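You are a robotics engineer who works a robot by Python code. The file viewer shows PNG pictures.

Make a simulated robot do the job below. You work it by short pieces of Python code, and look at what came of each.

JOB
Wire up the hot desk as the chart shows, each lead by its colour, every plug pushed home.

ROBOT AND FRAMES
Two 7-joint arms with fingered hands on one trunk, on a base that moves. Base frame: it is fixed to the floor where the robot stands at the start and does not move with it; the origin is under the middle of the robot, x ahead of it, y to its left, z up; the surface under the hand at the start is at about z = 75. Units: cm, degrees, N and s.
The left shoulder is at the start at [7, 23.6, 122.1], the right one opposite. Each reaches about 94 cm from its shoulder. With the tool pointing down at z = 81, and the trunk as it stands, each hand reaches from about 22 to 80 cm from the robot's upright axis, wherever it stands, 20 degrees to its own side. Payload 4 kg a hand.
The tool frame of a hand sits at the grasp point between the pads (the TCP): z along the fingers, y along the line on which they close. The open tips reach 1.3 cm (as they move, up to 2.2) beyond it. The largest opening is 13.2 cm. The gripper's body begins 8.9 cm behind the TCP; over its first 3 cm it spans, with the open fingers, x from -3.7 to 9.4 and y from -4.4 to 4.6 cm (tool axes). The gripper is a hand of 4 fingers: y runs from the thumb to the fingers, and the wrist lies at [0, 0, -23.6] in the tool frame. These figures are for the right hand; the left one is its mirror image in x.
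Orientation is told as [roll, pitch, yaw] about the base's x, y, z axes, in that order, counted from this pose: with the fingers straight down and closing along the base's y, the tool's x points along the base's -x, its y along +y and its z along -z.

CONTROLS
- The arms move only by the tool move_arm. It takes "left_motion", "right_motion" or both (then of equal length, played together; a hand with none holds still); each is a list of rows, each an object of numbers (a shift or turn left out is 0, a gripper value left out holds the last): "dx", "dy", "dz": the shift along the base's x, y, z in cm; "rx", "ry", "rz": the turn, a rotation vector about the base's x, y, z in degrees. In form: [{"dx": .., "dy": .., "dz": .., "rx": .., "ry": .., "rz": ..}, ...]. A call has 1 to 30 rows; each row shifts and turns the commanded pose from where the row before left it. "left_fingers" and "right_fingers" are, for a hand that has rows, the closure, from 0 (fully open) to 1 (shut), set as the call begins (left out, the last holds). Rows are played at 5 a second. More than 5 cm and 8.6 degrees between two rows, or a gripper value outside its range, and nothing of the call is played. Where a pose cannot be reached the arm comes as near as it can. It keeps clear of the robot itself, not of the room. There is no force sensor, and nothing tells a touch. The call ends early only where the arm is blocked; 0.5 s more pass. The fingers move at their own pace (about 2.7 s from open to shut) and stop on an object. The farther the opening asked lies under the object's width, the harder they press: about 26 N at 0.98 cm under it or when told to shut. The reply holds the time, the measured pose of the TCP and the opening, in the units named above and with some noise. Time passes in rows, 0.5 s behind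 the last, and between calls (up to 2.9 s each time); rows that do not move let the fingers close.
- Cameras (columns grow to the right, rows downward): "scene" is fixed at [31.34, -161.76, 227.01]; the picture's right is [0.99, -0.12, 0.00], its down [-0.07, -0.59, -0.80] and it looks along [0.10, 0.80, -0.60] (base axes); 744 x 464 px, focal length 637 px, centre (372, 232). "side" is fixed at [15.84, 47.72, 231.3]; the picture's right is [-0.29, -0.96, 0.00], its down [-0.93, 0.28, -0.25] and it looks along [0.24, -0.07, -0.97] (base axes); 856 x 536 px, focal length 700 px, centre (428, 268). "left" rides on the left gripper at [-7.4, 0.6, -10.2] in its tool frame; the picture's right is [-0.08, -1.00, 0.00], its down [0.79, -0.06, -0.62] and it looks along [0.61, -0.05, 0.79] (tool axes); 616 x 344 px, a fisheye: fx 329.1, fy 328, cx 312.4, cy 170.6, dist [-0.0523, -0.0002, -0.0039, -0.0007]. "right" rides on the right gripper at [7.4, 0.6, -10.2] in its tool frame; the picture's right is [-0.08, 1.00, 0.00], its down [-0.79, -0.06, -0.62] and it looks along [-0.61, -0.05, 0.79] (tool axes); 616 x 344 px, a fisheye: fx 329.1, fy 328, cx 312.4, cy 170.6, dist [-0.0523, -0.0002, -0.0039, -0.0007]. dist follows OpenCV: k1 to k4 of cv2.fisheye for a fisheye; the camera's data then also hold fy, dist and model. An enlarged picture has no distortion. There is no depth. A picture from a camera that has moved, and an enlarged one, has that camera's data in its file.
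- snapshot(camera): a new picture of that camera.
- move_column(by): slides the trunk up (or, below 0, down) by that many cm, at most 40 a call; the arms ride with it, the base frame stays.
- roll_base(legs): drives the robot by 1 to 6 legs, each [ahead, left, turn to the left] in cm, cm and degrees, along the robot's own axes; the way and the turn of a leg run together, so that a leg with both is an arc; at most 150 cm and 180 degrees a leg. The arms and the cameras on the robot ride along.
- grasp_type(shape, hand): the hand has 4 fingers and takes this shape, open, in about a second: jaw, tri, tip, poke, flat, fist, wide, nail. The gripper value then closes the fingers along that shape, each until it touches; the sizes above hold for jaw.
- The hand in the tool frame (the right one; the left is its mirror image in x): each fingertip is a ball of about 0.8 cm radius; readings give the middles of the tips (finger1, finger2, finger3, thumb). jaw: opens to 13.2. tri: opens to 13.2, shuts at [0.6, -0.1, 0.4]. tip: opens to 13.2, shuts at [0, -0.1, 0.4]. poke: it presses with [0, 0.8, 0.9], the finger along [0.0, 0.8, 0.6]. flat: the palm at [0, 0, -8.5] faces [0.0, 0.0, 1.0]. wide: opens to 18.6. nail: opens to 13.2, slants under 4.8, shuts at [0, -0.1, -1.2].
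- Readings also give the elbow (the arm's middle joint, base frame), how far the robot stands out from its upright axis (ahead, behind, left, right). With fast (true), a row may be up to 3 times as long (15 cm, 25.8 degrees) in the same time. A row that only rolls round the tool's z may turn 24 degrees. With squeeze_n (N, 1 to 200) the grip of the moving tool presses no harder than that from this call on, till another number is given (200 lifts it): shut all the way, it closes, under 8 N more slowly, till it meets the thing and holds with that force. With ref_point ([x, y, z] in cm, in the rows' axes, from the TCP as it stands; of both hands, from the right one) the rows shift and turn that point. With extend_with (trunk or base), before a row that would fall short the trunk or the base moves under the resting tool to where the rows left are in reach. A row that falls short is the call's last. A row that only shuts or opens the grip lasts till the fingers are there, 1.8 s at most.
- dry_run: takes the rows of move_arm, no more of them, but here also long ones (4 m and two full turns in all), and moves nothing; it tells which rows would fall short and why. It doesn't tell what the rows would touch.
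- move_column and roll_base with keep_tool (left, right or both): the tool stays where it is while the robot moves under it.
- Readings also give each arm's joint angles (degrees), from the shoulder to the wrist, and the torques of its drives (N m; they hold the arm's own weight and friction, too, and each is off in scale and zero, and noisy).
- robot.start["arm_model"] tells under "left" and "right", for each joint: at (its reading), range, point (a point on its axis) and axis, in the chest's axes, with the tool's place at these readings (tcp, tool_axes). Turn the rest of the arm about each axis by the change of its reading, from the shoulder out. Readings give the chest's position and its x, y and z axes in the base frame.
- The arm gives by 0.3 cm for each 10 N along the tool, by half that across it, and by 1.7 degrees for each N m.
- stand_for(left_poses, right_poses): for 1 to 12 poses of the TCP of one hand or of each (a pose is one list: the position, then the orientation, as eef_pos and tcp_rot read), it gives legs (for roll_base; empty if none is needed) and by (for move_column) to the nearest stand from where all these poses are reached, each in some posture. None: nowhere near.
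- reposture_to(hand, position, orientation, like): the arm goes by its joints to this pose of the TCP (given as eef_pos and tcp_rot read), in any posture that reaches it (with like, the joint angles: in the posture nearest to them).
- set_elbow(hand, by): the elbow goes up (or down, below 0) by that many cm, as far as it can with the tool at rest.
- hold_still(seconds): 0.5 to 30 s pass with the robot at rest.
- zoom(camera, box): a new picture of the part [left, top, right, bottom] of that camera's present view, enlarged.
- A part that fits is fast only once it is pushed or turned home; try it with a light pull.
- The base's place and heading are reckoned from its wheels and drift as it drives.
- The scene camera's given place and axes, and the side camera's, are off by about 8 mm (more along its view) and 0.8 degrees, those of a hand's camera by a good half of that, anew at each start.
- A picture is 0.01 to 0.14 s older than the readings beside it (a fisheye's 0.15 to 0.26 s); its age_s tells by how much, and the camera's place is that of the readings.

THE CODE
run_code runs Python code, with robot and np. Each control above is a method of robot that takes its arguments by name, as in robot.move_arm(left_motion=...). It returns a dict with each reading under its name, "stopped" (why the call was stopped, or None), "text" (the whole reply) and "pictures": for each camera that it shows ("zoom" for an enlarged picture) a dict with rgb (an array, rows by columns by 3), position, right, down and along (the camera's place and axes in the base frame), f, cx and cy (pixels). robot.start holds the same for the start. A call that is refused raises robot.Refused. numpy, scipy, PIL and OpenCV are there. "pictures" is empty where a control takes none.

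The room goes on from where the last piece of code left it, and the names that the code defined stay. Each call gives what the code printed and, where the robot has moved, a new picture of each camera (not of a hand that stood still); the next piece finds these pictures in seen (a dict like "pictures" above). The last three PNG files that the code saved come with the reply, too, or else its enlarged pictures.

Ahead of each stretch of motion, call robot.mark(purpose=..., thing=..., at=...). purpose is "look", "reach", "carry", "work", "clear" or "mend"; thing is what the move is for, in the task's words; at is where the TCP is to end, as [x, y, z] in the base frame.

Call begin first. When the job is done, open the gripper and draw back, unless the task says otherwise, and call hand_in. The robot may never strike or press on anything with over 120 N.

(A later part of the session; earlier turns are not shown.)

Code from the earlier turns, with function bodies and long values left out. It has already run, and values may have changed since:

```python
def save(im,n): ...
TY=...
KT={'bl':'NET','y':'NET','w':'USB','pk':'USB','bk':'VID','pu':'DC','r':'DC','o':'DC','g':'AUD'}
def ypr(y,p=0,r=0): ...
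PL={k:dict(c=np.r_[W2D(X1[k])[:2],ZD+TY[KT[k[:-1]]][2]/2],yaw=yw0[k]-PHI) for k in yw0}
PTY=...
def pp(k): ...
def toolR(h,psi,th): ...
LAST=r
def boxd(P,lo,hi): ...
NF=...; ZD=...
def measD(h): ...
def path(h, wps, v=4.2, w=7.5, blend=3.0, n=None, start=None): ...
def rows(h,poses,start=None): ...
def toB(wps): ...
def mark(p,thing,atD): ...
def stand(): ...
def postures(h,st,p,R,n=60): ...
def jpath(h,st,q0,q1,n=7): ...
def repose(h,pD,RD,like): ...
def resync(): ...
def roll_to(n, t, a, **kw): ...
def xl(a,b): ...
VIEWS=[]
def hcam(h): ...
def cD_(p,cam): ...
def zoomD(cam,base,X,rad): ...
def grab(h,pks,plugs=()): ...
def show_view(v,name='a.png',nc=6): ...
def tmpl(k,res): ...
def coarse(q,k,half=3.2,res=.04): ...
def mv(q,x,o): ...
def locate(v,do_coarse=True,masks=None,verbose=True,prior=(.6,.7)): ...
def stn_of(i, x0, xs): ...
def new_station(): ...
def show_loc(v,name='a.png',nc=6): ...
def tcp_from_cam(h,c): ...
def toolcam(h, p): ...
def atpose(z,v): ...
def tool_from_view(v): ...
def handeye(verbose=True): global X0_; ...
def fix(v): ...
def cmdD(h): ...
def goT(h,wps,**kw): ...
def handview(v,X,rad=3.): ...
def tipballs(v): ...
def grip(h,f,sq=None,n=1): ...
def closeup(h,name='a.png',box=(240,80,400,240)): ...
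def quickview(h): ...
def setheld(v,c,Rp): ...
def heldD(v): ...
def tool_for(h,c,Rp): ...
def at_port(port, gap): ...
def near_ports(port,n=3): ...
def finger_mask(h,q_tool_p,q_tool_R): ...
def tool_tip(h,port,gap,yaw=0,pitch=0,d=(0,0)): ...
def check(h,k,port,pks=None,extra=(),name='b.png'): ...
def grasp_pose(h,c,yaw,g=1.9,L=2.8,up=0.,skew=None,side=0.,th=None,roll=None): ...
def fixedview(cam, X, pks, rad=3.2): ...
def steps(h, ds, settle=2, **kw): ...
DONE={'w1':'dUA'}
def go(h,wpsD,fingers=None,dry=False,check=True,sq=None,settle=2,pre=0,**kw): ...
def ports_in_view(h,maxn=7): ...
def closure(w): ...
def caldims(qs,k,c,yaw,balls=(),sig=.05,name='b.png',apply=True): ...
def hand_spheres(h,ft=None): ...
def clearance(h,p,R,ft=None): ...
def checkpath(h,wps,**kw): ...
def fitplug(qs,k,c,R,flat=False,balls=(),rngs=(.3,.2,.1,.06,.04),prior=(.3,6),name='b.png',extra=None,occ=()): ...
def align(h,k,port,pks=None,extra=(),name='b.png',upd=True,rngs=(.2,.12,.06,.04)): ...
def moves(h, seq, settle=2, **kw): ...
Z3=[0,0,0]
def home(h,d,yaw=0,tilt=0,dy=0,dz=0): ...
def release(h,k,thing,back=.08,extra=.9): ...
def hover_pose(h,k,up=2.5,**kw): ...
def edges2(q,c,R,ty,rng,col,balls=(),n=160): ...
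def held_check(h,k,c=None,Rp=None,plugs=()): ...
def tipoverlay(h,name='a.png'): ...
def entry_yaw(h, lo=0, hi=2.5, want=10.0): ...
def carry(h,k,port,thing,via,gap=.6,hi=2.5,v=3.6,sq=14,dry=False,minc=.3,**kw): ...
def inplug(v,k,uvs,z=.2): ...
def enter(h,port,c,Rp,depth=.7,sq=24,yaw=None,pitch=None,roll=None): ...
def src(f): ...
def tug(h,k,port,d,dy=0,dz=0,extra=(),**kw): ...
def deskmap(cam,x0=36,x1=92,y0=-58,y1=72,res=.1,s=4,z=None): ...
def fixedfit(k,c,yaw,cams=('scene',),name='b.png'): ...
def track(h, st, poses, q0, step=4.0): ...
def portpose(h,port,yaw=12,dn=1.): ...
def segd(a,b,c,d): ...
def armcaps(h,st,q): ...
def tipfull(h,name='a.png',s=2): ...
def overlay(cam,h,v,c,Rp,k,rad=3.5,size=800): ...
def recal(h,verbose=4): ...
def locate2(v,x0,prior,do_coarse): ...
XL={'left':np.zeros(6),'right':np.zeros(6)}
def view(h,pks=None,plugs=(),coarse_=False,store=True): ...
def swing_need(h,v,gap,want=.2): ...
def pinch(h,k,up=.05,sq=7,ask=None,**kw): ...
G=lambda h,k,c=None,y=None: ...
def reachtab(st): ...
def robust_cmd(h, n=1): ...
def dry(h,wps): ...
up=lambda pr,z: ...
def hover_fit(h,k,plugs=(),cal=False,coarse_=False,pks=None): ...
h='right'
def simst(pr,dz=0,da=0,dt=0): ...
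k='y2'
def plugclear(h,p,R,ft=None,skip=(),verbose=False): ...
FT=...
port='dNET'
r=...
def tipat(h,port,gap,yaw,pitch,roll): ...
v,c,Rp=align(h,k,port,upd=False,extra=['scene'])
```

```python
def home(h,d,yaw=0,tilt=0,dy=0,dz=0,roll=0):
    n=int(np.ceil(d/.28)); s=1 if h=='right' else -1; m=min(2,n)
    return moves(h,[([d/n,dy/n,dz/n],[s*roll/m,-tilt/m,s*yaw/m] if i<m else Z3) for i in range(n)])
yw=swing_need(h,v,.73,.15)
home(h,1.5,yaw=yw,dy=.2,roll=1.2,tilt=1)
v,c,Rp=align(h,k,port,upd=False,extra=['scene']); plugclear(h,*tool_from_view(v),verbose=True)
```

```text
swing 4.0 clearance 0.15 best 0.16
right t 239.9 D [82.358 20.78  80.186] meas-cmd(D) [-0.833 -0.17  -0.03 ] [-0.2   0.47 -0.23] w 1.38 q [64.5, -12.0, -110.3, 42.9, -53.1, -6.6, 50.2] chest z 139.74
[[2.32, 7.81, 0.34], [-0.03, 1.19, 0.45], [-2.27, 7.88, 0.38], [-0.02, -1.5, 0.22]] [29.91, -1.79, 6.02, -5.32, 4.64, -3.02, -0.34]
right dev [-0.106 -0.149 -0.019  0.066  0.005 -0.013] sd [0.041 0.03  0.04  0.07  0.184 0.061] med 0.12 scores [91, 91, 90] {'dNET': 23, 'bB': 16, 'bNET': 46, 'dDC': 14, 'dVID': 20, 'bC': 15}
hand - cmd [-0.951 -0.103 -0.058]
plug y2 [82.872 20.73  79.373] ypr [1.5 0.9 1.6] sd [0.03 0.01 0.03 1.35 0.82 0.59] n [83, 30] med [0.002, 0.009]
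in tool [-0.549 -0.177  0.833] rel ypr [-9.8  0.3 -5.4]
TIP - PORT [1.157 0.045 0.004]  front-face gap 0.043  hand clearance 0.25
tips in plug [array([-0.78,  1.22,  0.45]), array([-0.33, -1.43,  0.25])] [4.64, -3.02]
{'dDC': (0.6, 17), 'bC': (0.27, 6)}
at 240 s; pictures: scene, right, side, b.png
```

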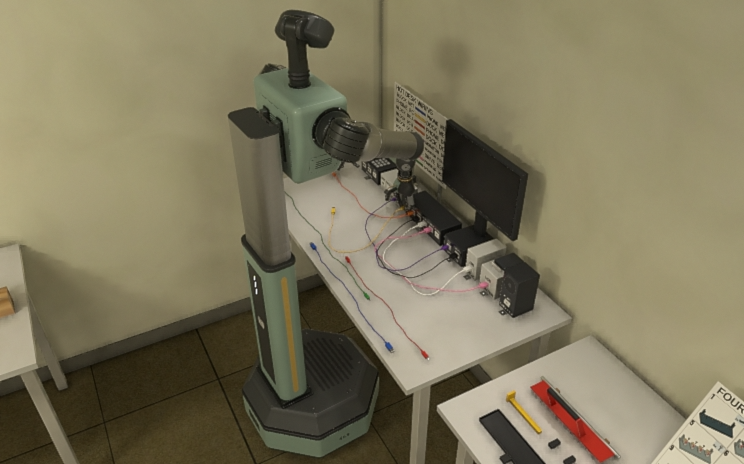

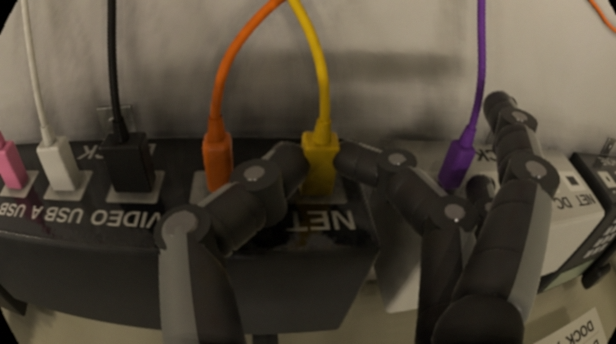

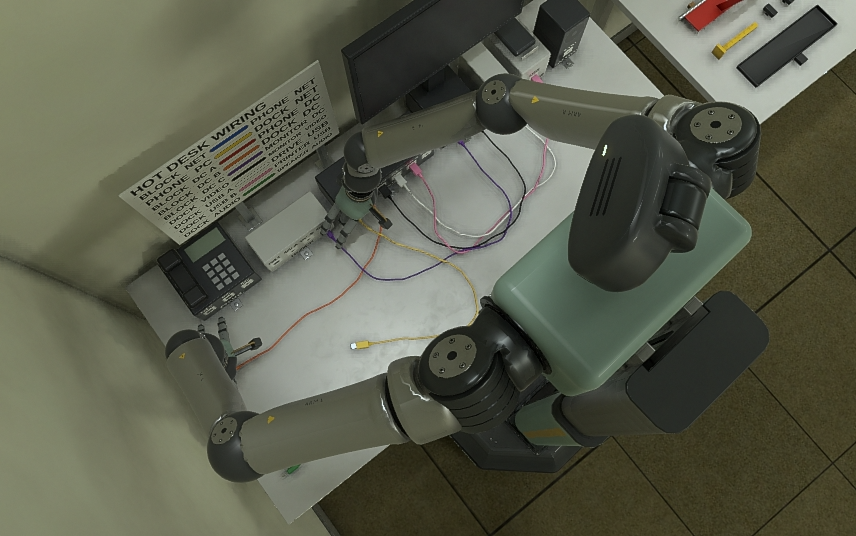

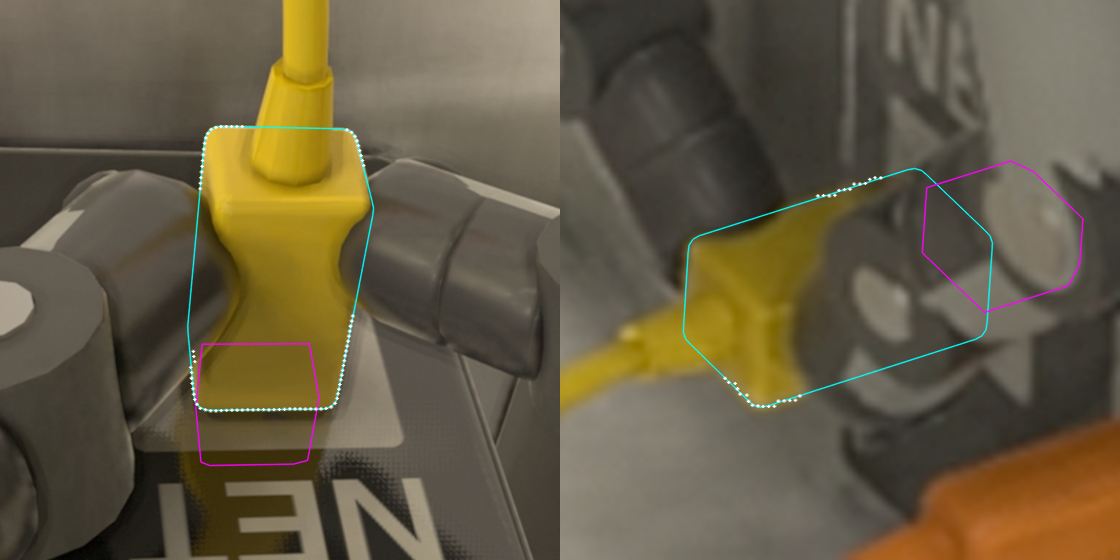

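```python
moves(h,[([.15,0,0],Z3)])
v,c,Rp=align(h,k,port,upd=False,extra=['scene'])
gap,pull=tug(h,k,port,1.38,dy=-.08,extra=['scene']); print(gap,pull)
a,Pside=deskmap('side'); b,Pscene=deskmap('scene'); save(np.vstack([a,b]),'a.png')
```

```text
right t 240.6 D [82.375 20.795 80.156] meas-cmd(D) [-0.966 -0.155 -0.06 ] [-0.22  0.57 -0.23] w 1.38 q [64.4, -12.3, -110.3, 42.2, -53.1, -6.3, 49.9] chest z 139.75
[[2.32, 7.81, 0.34], [-0.03, 1.19, 0.45], [-2.27, 7.88, 0.38], [-0.02, -1.5, 0.22]] [30.97, -0.87, 5.65, -6.27, 5.12, -3.5, -0.35]
right dev [-0.108 -0.137 -0.029  0.089 -0.012 -0.026] sd [0.042 0.03  0.04  0.072 0.189 0.062] med 0.11 scores [87, 88, 87] {'dNET': 20, 'bB': 16, 'bNET': 45, 'dDC': 11, 'dVID': 20, 'bC': 14}
hand - cmd [-1.072 -0.075 -0.095]
plug y2 [82.883 20.751 79.355] ypr [1.  0.8 1.6] sd [0.03 0.01 0.03 1.4  0.86 0.61] n [83, 34] med [0.003, 0.017]
in tool [-0.534 -0.178  0.811] rel ypr [-10.3   0.1  -5.4]
TIP - PORT [ 1.168  0.045 -0.011]  front-face gap 0.032  hand clearance 0.22
tips in plug [array([-0.77,  1.22,  0.43]), array([-0.3 , -1.43,  0.23])] [5.12, -3.5]
right t 241.7 D [82.128 20.743 80.265] meas-cmd(D) [ 0.166 -0.127  0.05 ] [-0.17 -0.23 -0.34] w 1.36 q [64.7, -10.3, -109.7, 46.8, -52.8, -9.3, 51.7] chest z 139.71
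[[2.32, 7.81, 0.34], [-0.03, 1.19, 0.45], [-2.27, 7.88, 0.38], [-0.02, -1.5, 0.22]] [20.12, -5.53, 5.58, 1.4, 0.67, 0.51, -0.27]
right dev [-0.033  0.017 -0.111  0.001 -0.006  0.019] sd [0.04  0.03  0.04  0.067 0.184 0.062] med 0.11 scores [89, 89, 89] {'dNET': 23, 'bB': 15, 'bNET': 46, 'dDC': 13, 'dVID': 20, 'bC': 15}
hand - cmd [ 0.175 -0.061 -0.05 ]
plug y2 [82.875 20.719 79.362] ypr [1.9 0.5 1.8] sd [0.03 0.01 0.03 1.12 0.8  0.51] n [85, 31] med [0.002, 0.011]
in tool [-0.647 -0.171  0.872] rel ypr [-9.1  0.7 -5.3]
TIP - PORT [1.159 0.055 0.009]  front-face gap 0.04  hand clearance 0.38
tips in plug [array([-0.86,  1.2 ,  0.47]), array([-0.45, -1.45,  0.28])] [0.67, 0.51]
0.039998952901655116 0.17503548344974718
at 242 s; pictures: scene, side, b.png, c.png, a.png
```

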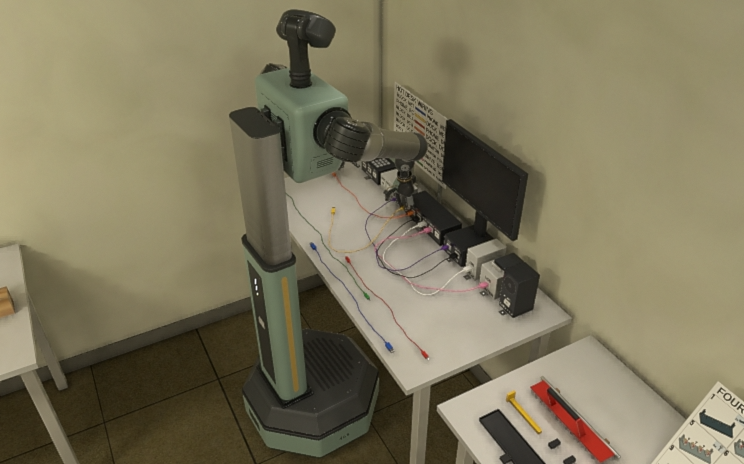

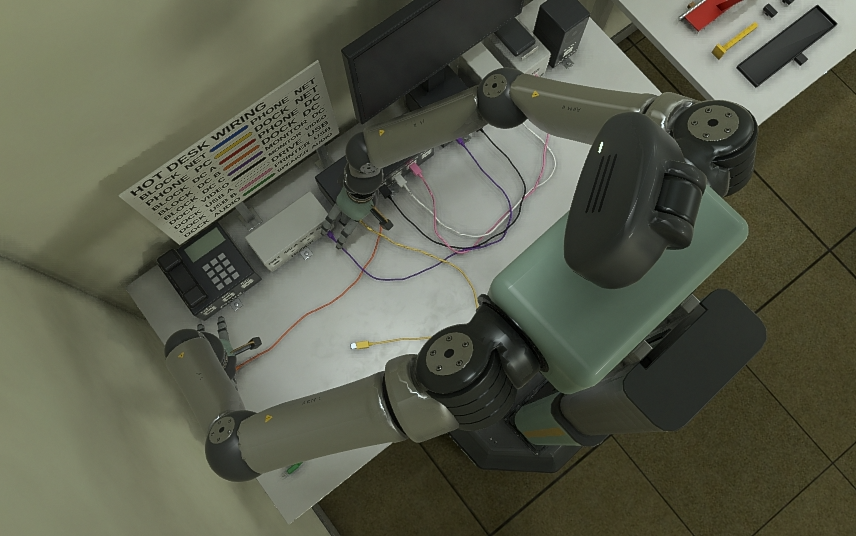

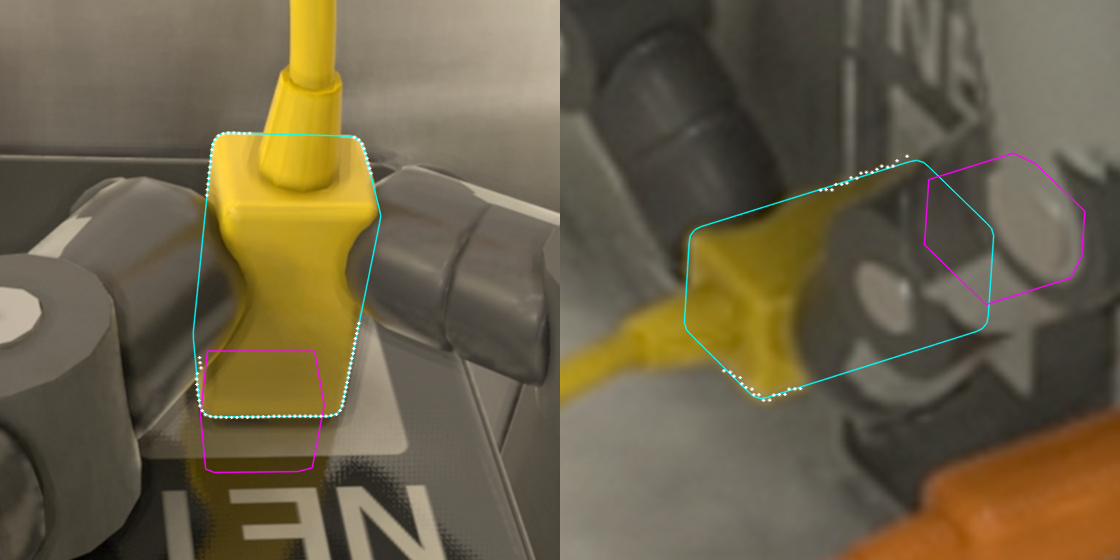

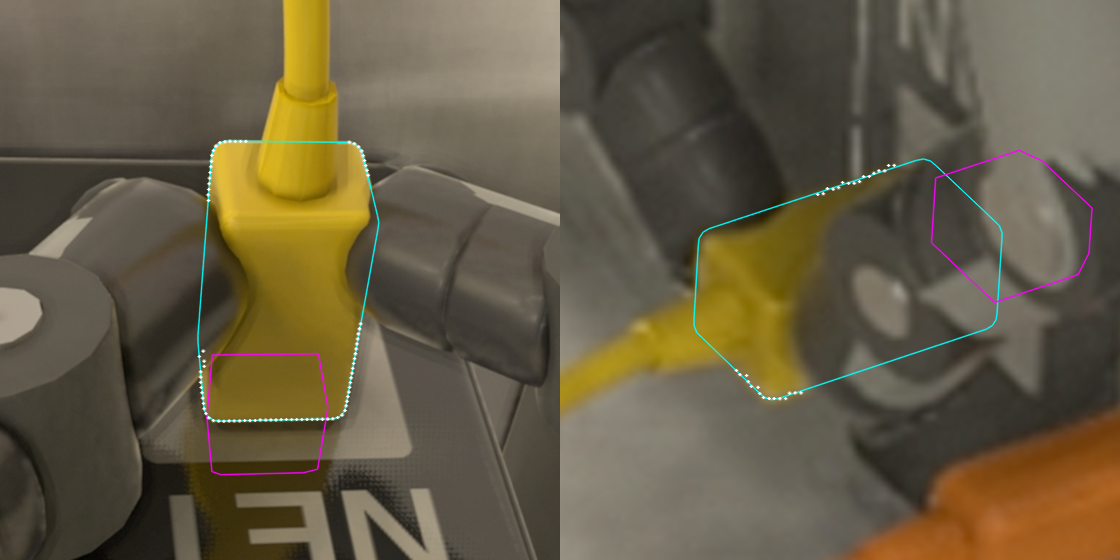

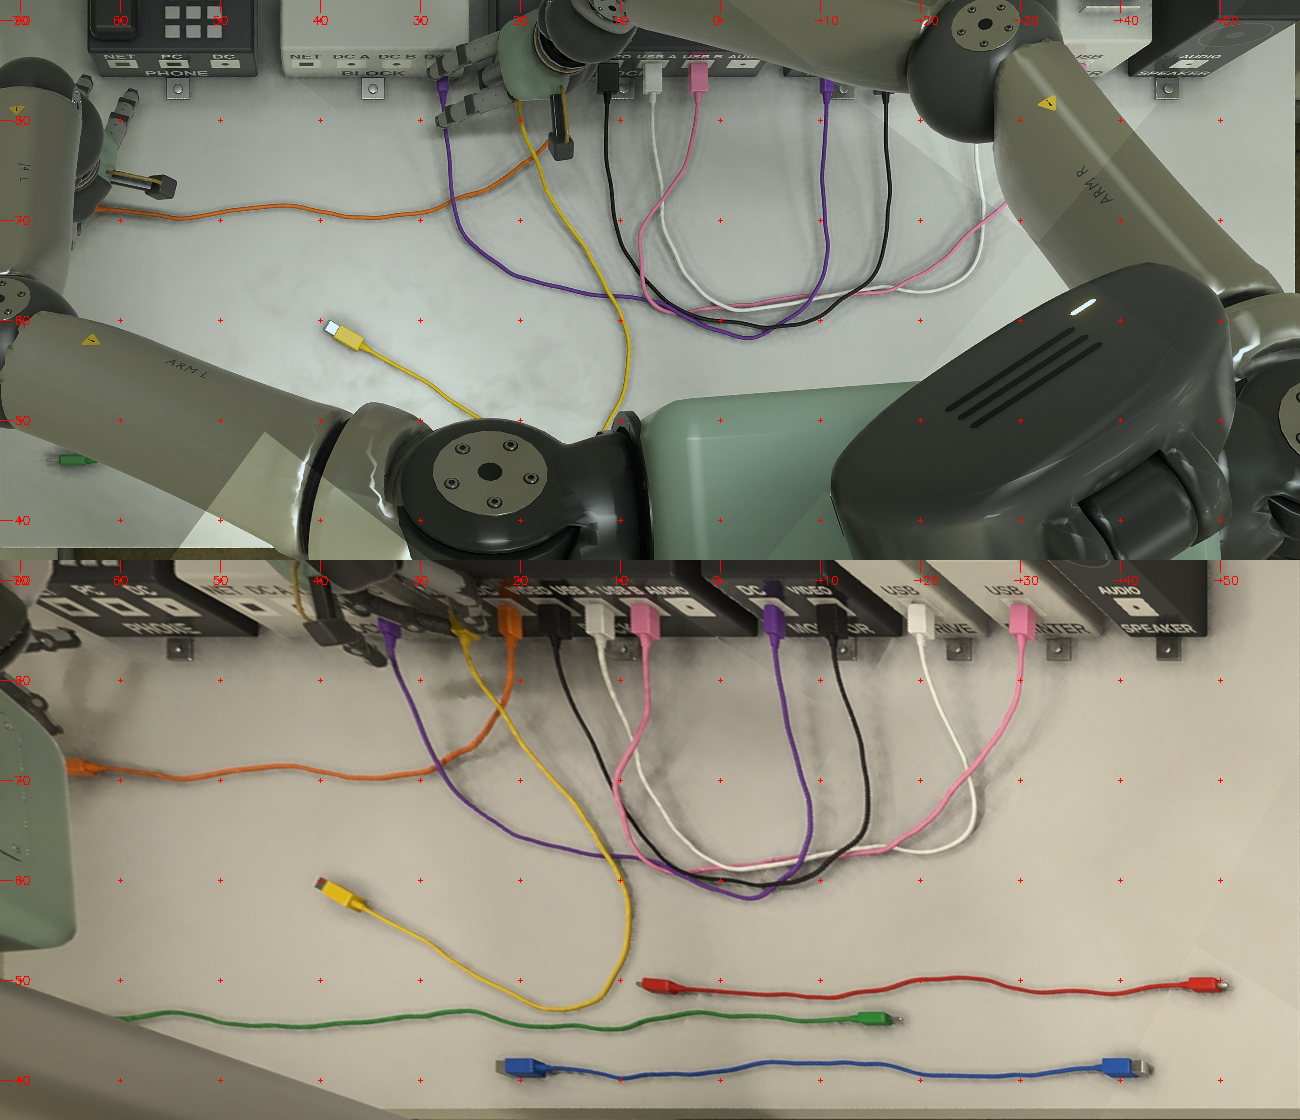

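```python
DONE['y2']='dNET'; release(h,'y2','yellow lead',extra=.7); recal(h,verbose=False)
p,R=cmdD(h); pD=np.array([50.,-28,86.]); RD=toolR(h,-72,5); mark('clear','yellow lead',pD)
wp=[(p+[-.8,-.1,2.8],R),(np.array([74.,10,87.]),toolR(h,0,5)),(pD,RD)]
if checkpath(h,wp,blend=1.8)>.1:
    r=goT(h,wp,blend=1.8,fingers=closure(1.1+1.1))
h='left'; k='o1'; XL[h]=np.zeros(6)
print(cmdD(h)[0],measD(h)[0]); v=hover_fit(h,k,pks=[],plugs=[])
```

```text
opened to 2.15
clearance [ 1.1  2.4  4.2  6.6  8.6  9.6 10.6 11.7 12.8 14.1 15.5 16.9 18.5 20.  21.8 23.1 23.7]
right t 248.0 D [ 49.959 -27.851  86.038] meas-cmd(D) [-0.013 -0.054  0.043] [-0.1   0.11 -0.04] w 2.23 q [52.8, 79.8, -117.2, 134.1, -41.1, -49.1, 112.4] chest z 139.59
   elbow [ 48. -51. 133.]
[71.821 63.41  78.653] [71.443 63.366 79.012]
hand - cmd [-0.431 -0.227  0.348]
plug o1 [71.172 63.933 75.75 ] ypr [87.8 -0.   0. ] sd [0.   0.01 0.   0.05 0.05 0.23] n [135] med [0.002]
moved by [ 0.033 -0.004  0.001] 0.3
at 248 s; pictures: scene, right, side, b.png
```

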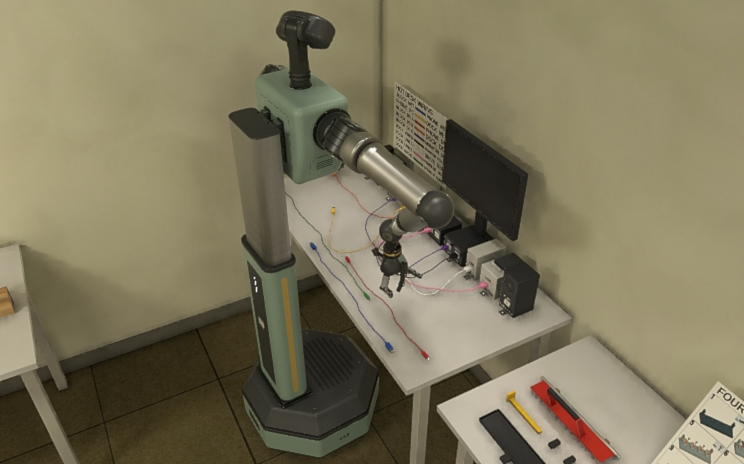

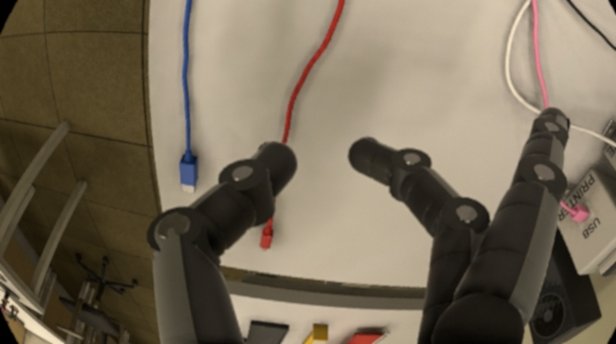

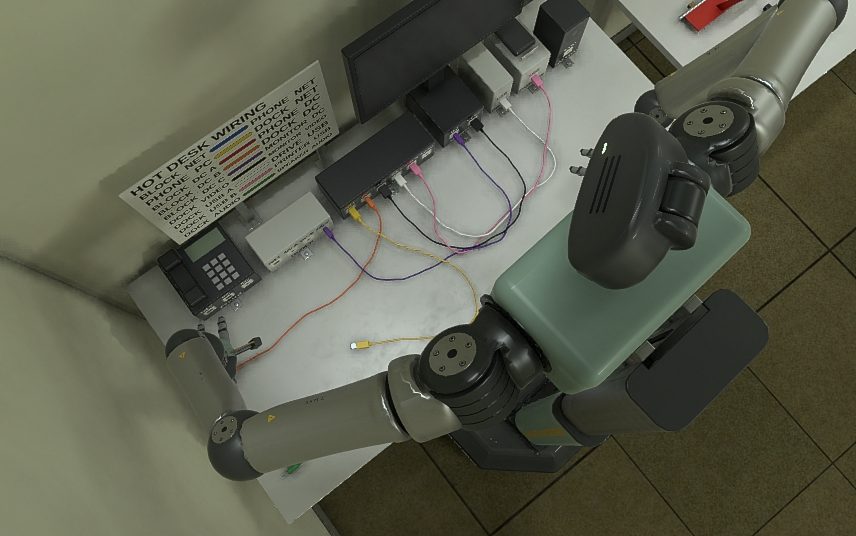

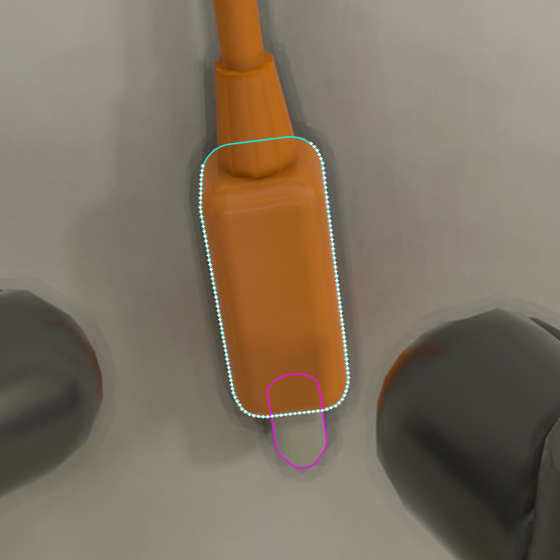

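```python
def held_check(h,k,c=None,Rp=None,plugs=()):
    v=view(h,pks=[],plugs=plugs); p,R=tool_from_view(v); cc,RR=cmdD(h); print('hand - cmd',p-cc,'tips over desk',[float((p+R@np.array(t))[2]-ZD).__round__(2) for t in LAST[h+'_fingertips']])
    if c is None:
        t=np.array(LAST[h+'_fingertips']); m=p+R@(t[1]+t[3])/2; c=PL[k]['c'].copy(); Rp=ypr(PL[k]['yaw']+(4 if h=='right' else -4)); c+=Rp[:,1]*((m-c)@Rp[:,1])
    H=TY[KT[k[:-1]]][2]
    c,Rp=fitplug([handview(v,c)],k,c,Rp,balls=tipballs(v),extra=lambda c,R:np.r_[(c[2]-ZD-H/2)/.15,R[2,0]/.04]); setheld(v,c,Rp)
    print('tips in plug',[(Rp.T@(b-c)).round(2) for b,_ in tipballs(v)]); return v,c,Rp
GK=dict(g=2.1,skew=13)
o=pinch(h,k,up=.05,ask=.6,**GK)
if o: v,c,Rp=o
```

```text
left t 249.1 D [71.064 63.411 76.702] meas-cmd(D) [0.136 0.078 0.186] [-0.09  0.33 -0.06] w 2.41 q [49.9, 59.1, -91.0, 62.4, -47.0, -6.3, 73.1] chest z 139.52
   elbow [ 49.  59. 127.]
left t 250.6 D [71.016 63.398 76.662] meas-cmd(D) [0.088 0.065 0.146] [-0.13  0.54 -0.15] w 1.23 q [49.9, 59.1, -91.1, 62.4, -47.2, -6.3, 73.1] chest z 139.5
[[-2.39, 9.6, -0.61], [0.02, 1.03, 0.35], [2.33, 9.42, -0.59], [-0.1, -1.43, 0.27]] [17.77, 7.8, 7.2, 0.11, 1.17, 0.34, 0.07]
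[[-2.37, 8.73, -0.11], [0.02, 1.03, 0.35], [2.23, 8.4, 0.07], [0.11, -1.52, 0.24]] 1.23
hand - cmd [-0.047  0.111  0.14 ] tips over desk [1.52, 1.19, 1.74, 1.27]
plug o1 [71.102 63.991 75.834] ypr [82.8  0.6  1.3] sd [0.01 0.06 0.08 2.1  1.85 0.46] n [79] med [0.002]
in tool [ 0.589 -0.268  0.879] rel ypr [8.  0.5 2. ]
tips in plug [array([-0.79, -1.18,  0.51]), array([-0.34,  1.33,  0.37])]
at 251 s; pictures: scene, left, side, b.png
```

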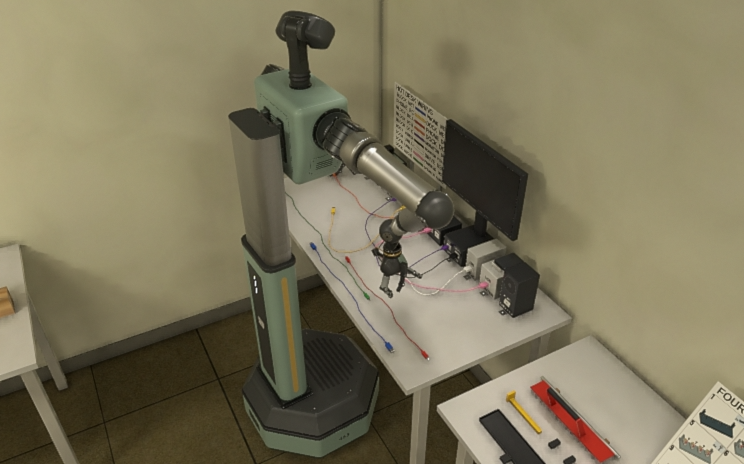

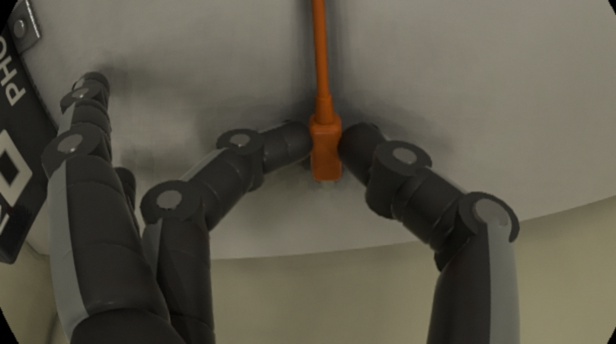

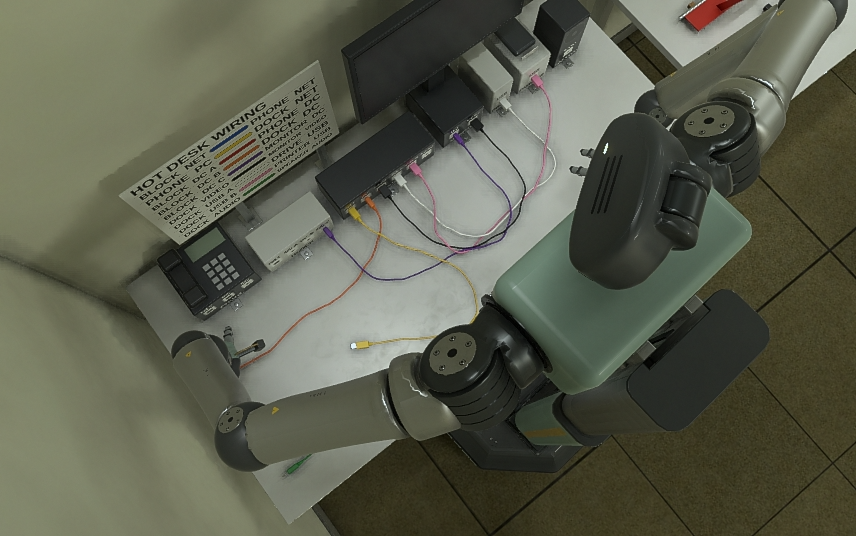

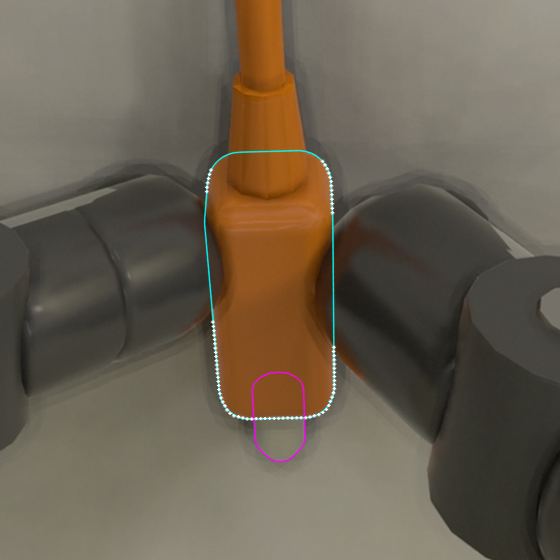

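```python
port='bB'
r=carry(h,k,port,'orange lead: plug to BLOCK DC B',via=[(71.3,63.8,79.5,82),(74.5,56,83.5,45),(77.8,42,84,5),(78.3,33,82.4,-2),(78.8,32.6,80.1,-2)])
if r: v,c,Rp=align(h,k,port); VIEWS.append(v); plugclear(h,*tool_from_view(v),verbose=True)
```

```text
clearance [3.6 3.5 3.1 2.8 2.6 2.5 2.5 2.7 3.1 3.3 3.7 4.1 4.6 4.8 5.  4.6 2.9 1.9]
left t 256.0 D [80.436 32.872 80.16 ] meas-cmd(D) [0.06  0.203 0.012] [-0.17 -0.33  0.24] w 1.02 q [61.2, 38.9, -98.7, 79.6, -52.5, -17.6, 21.8] chest z 140.06
   elbow [ 59.  51. 126.]
left dev [ 0.056 -0.118  0.082  0.02  -0.076 -0.04 ] sd [0.089 0.043 0.094 0.104 0.483 0.111] med 0.17 scores [86, 86] {'bB': 44, 'bNET': 34, 'pDC': 44, 'bC': 15}
hand - cmd [-0.233  0.22  -0.022]
plug o1 [81.136 32.789 79.323] ypr [-4.1  0.2  1.3] sd [0.07 0.01 0.09 2.29 2.77 0.61] n [76] med [0.001]
in tool [ 0.589 -0.206  0.868] rel ypr [5.6 1.  3.3]
TIP - PORT [-0.834  0.074 -0.013]  front-face gap 1.782  hand clearance 2.02
tips in plug [array([-0.64, -1.17,  0.38]), array([-0.5 ,  1.25,  0.37])] [0.36, 0.02]
{}
at 256 s; pictures: scene, left, side, b.png
```

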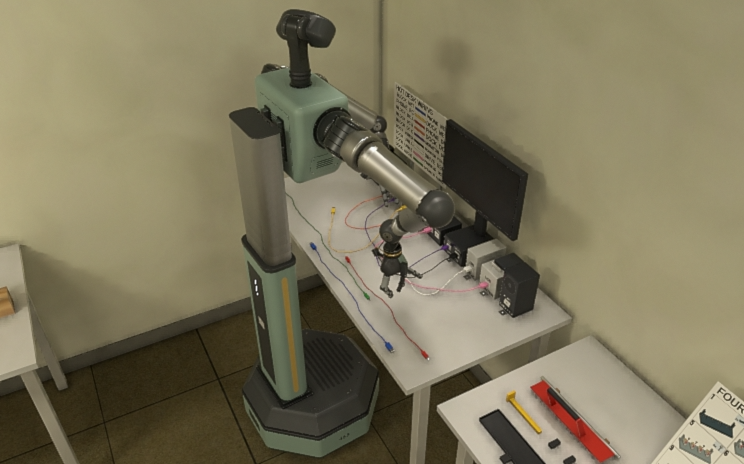

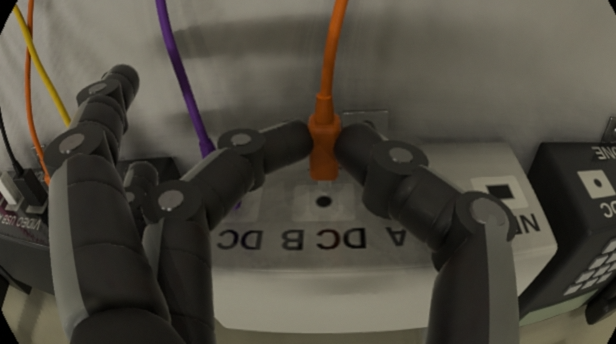

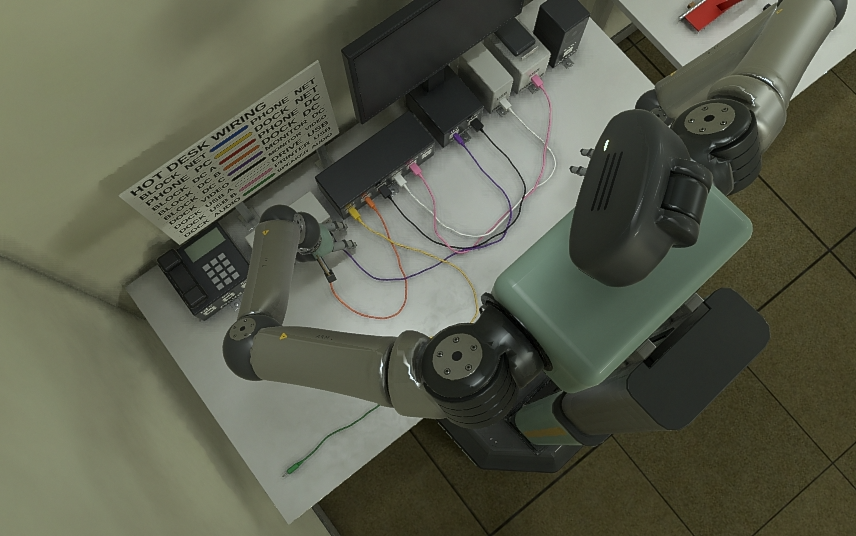

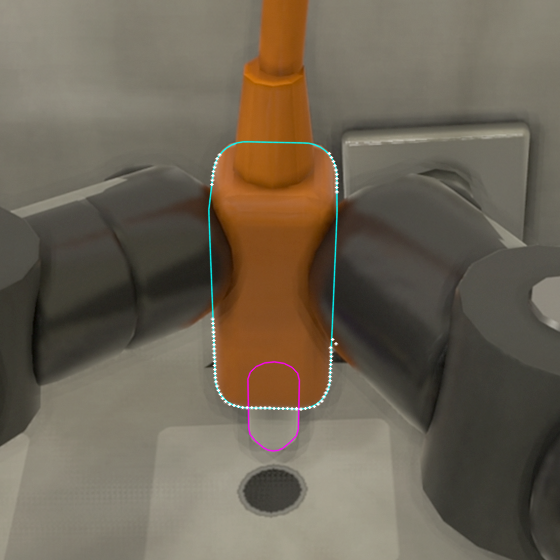

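```python
mark('work','orange lead: push the plug into BLOCK DC B',cmdD(h)[0]+[1.8,-.1,0])
enter(h,port,c,Rp,yaw=-2.5,pitch=0)
v,c,Rp=align(h,k,port,upd=False); plugclear(h,*tool_from_view(v),verbose=True)
```

```text
left t 257.7 D [81.68  32.697 80.11 ] meas-cmd(D) [-0.226  0.189 -0.041] [ 0.13  0.42 -0.18] w 1.05 q [61.5, 36.8, -98.1, 76.0, -53.4, -16.4, 22.1] chest z 140.02
left dev [-0.046 -0.06  -0.028  0.038 -0.025  0.018] sd [0.046 0.04  0.044 0.115 0.207 0.104] med 0.17 scores [82, 82, 82] {'bB': 30, 'bA': 14, 'bNET': 41, 'pDC': 42, 'dNET': 8}
hand - cmd [-0.34   0.075 -0.104]
plug o1 [82.292 32.699 79.272] ypr [-3.4 -2.   2.3] sd [0.08 0.01 0.11 2.74 3.49 0.91] n [68] med [0.002]
in tool [ 0.57  -0.178  0.814] rel ypr [ 4.9 -1.4  4.2]
TIP - PORT [0.322 0.013 0.024]  front-face gap 0.625  hand clearance 0.67
tips in plug [array([-0.68, -1.04,  0.44]), array([-0.49,  1.18,  0.28])] [2.31, -0.41]
{'bC': (1.12, 13)}
at 258 s; pictures: scene, left, side, b.png
```

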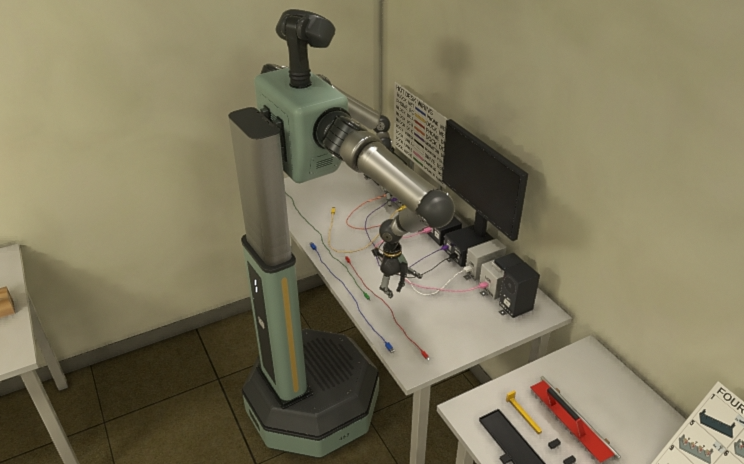

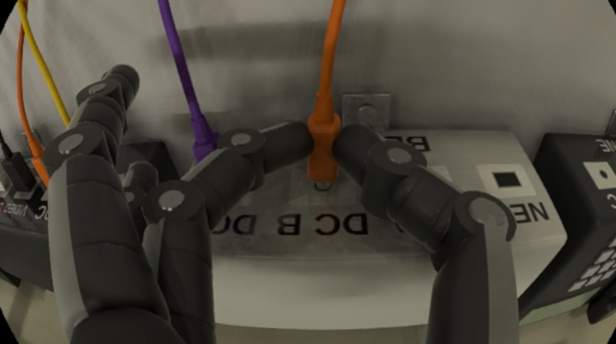

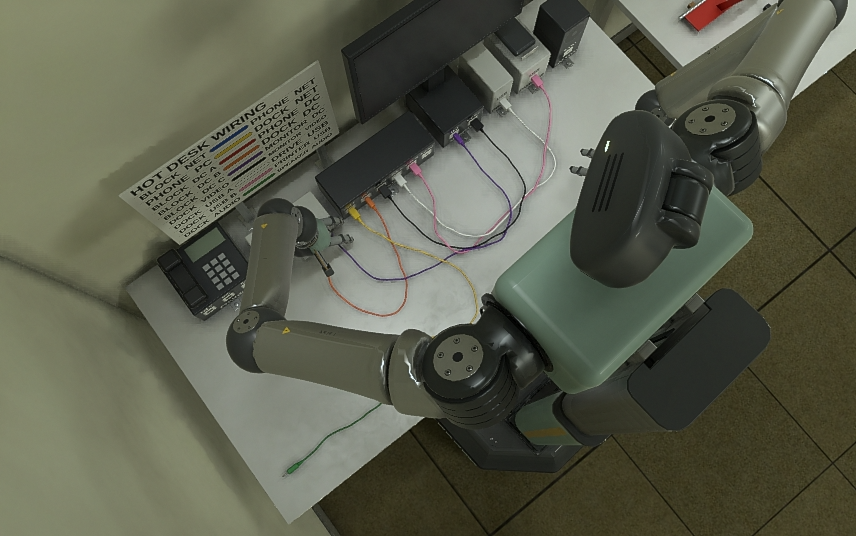

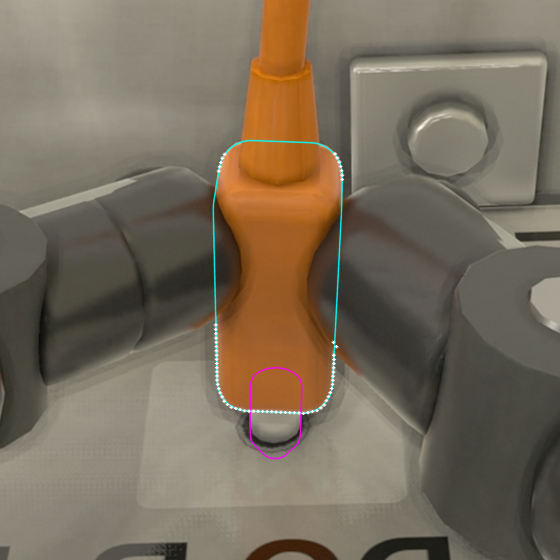

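```python
yw=swing_need(h,v,.625,.15)
home(h,1.4,yaw=yw,dy=-.28,dz=.04)
v,c,Rp=align(h,k,port,upd=False)
```

```text
swing 2.0 clearance 0.17 best 0.17
left t 259.3 D [82.469 32.596 80.191] meas-cmd(D) [-0.831  0.365 -0.001] [0.08 0.64 0.01] w 1.02 q [62.0, 35.3, -98.3, 73.2, -53.8, -14.7, 19.5] chest z 140.05
[[-2.27, 7.83, 0.48], [0.01, 0.95, 0.42], [2.22, 7.83, 0.19], [0.01, -1.29, 0.23]] [38.99, 0.32, 18.33, -0.15, 7.11, -1.28, -0.1]
left dev [ 0.007  0.002 -0.067 -0.009 -0.007 -0.037] sd [0.036 0.031 0.034 0.072 0.189 0.061] med 0.14 scores [76, 76, 76] {'bB': 18, 'bA': 21, 'bNET': 42, 'dVID': 20}
hand - cmd [-1.084  0.26  -0.128]
plug o1 [82.871 32.614 79.287] ypr [-1.5 -1.6  3. ] sd [0.09 0.01 0.13 2.8  3.79 0.89] n [66] med [0.001]
in tool [ 0.498 -0.196  0.804] rel ypr [ 8.8 -1.5  4.9]
TIP - PORT [0.905 0.005 0.024]  front-face gap 0.044  hand clearance 0.24
tips in plug [array([-0.68, -1.02,  0.45]), array([-0.34,  1.19,  0.26])] [7.11, -1.28]
at 259 s; pictures: scene, left, side, b.png
```

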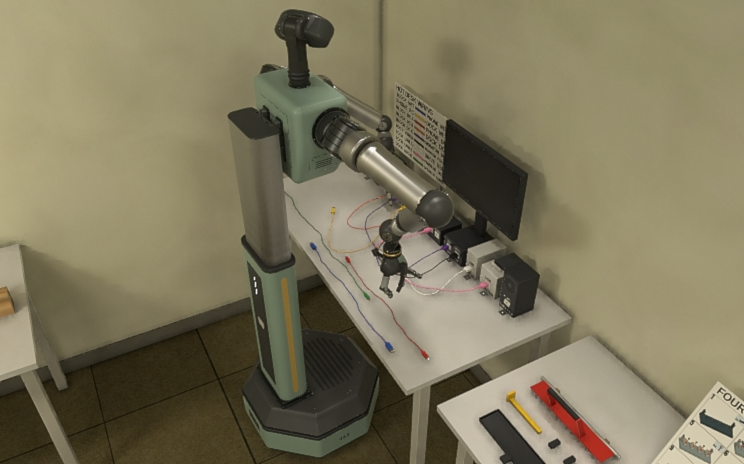

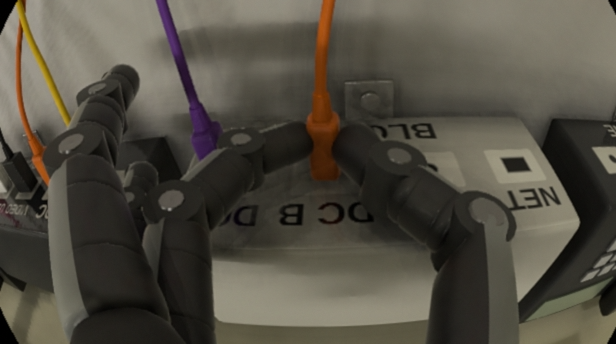

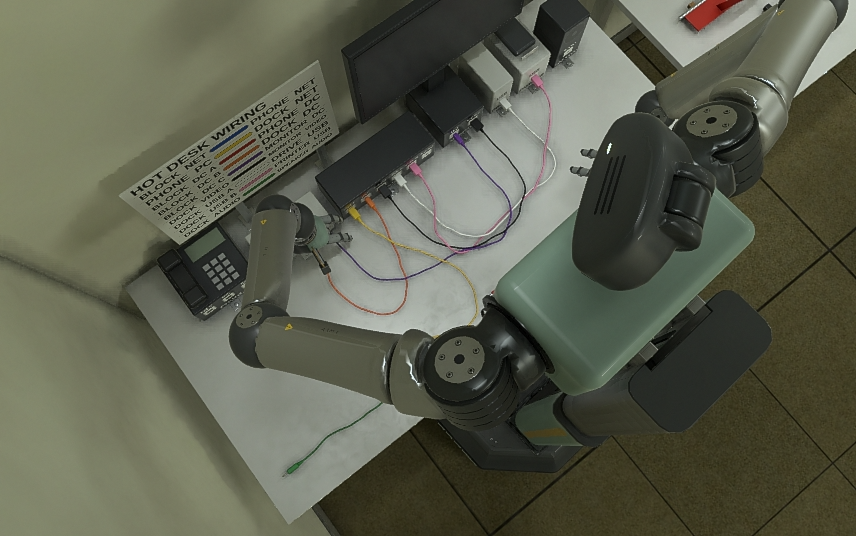

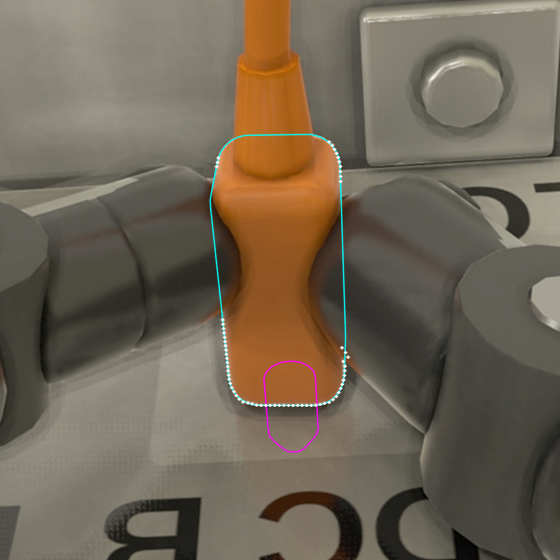

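```python
gap,pull=tug(h,k,port,1.38,dy=.18); print(gap,pull)
a,Pside=deskmap('side'); b,Pscene=deskmap('scene'); save(np.vstack([a,b]),'a.png')
fixedfit('y1',[58.3,37.2],60,cams=('scene',));
```

```text
left t 260.4 D [82.216 32.665 80.191] meas-cmd(D) [ 0.297  0.254 -0.001] [-0.11 -0.45  0.21] w 1.01 q [61.6, 36.9, -98.1, 76.0, -52.9, -16.3, 20.2] chest z 139.96
[[-2.27, 7.83, 0.48], [0.01, 0.95, 0.42], [2.22, 7.83, 0.19], [0.01, -1.29, 0.23]] [23.94, 1.93, 9.47, 1.83, 0.07, 0.55, -0.2]
left dev [ 0.021  0.01   0.057  0.075 -0.002 -0.101] sd [0.036 0.035 0.034 0.079 0.184 0.069] med 0.12 scores [75, 79, 79] {'bB': 20, 'bA': 20, 'bNET': 42, 'dNET': 8, 'dVID': 20}
hand - cmd [ 0.178  0.064 -0.047]
plug o1 [82.862 32.612 79.337] ypr [-1.6 -0.1  2.3] sd [0.1  0.01 0.15 2.47 3.8  0.73] n [65] med [0.002]
in tool [ 0.587 -0.228  0.853] rel ypr [8.6 0.9 4.4]
TIP - PORT [0.897 0.001 0.011]  front-face gap 0.052  hand clearance 0.39
tips in plug [array([-0.79, -1.04,  0.45]), array([-0.45,  1.17,  0.29])] [0.07, 0.55]
0.05228221272457745 0.17806678090860828
plug y1 [58.131 37.2   75.786] ypr [61.3  0.   0. ] sd [0.01 0.02 0.   0.05 0.05 0.65] n [143] med [0.019]
at 260 s; pictures: scene, side, c.png, a.png, b.png
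```

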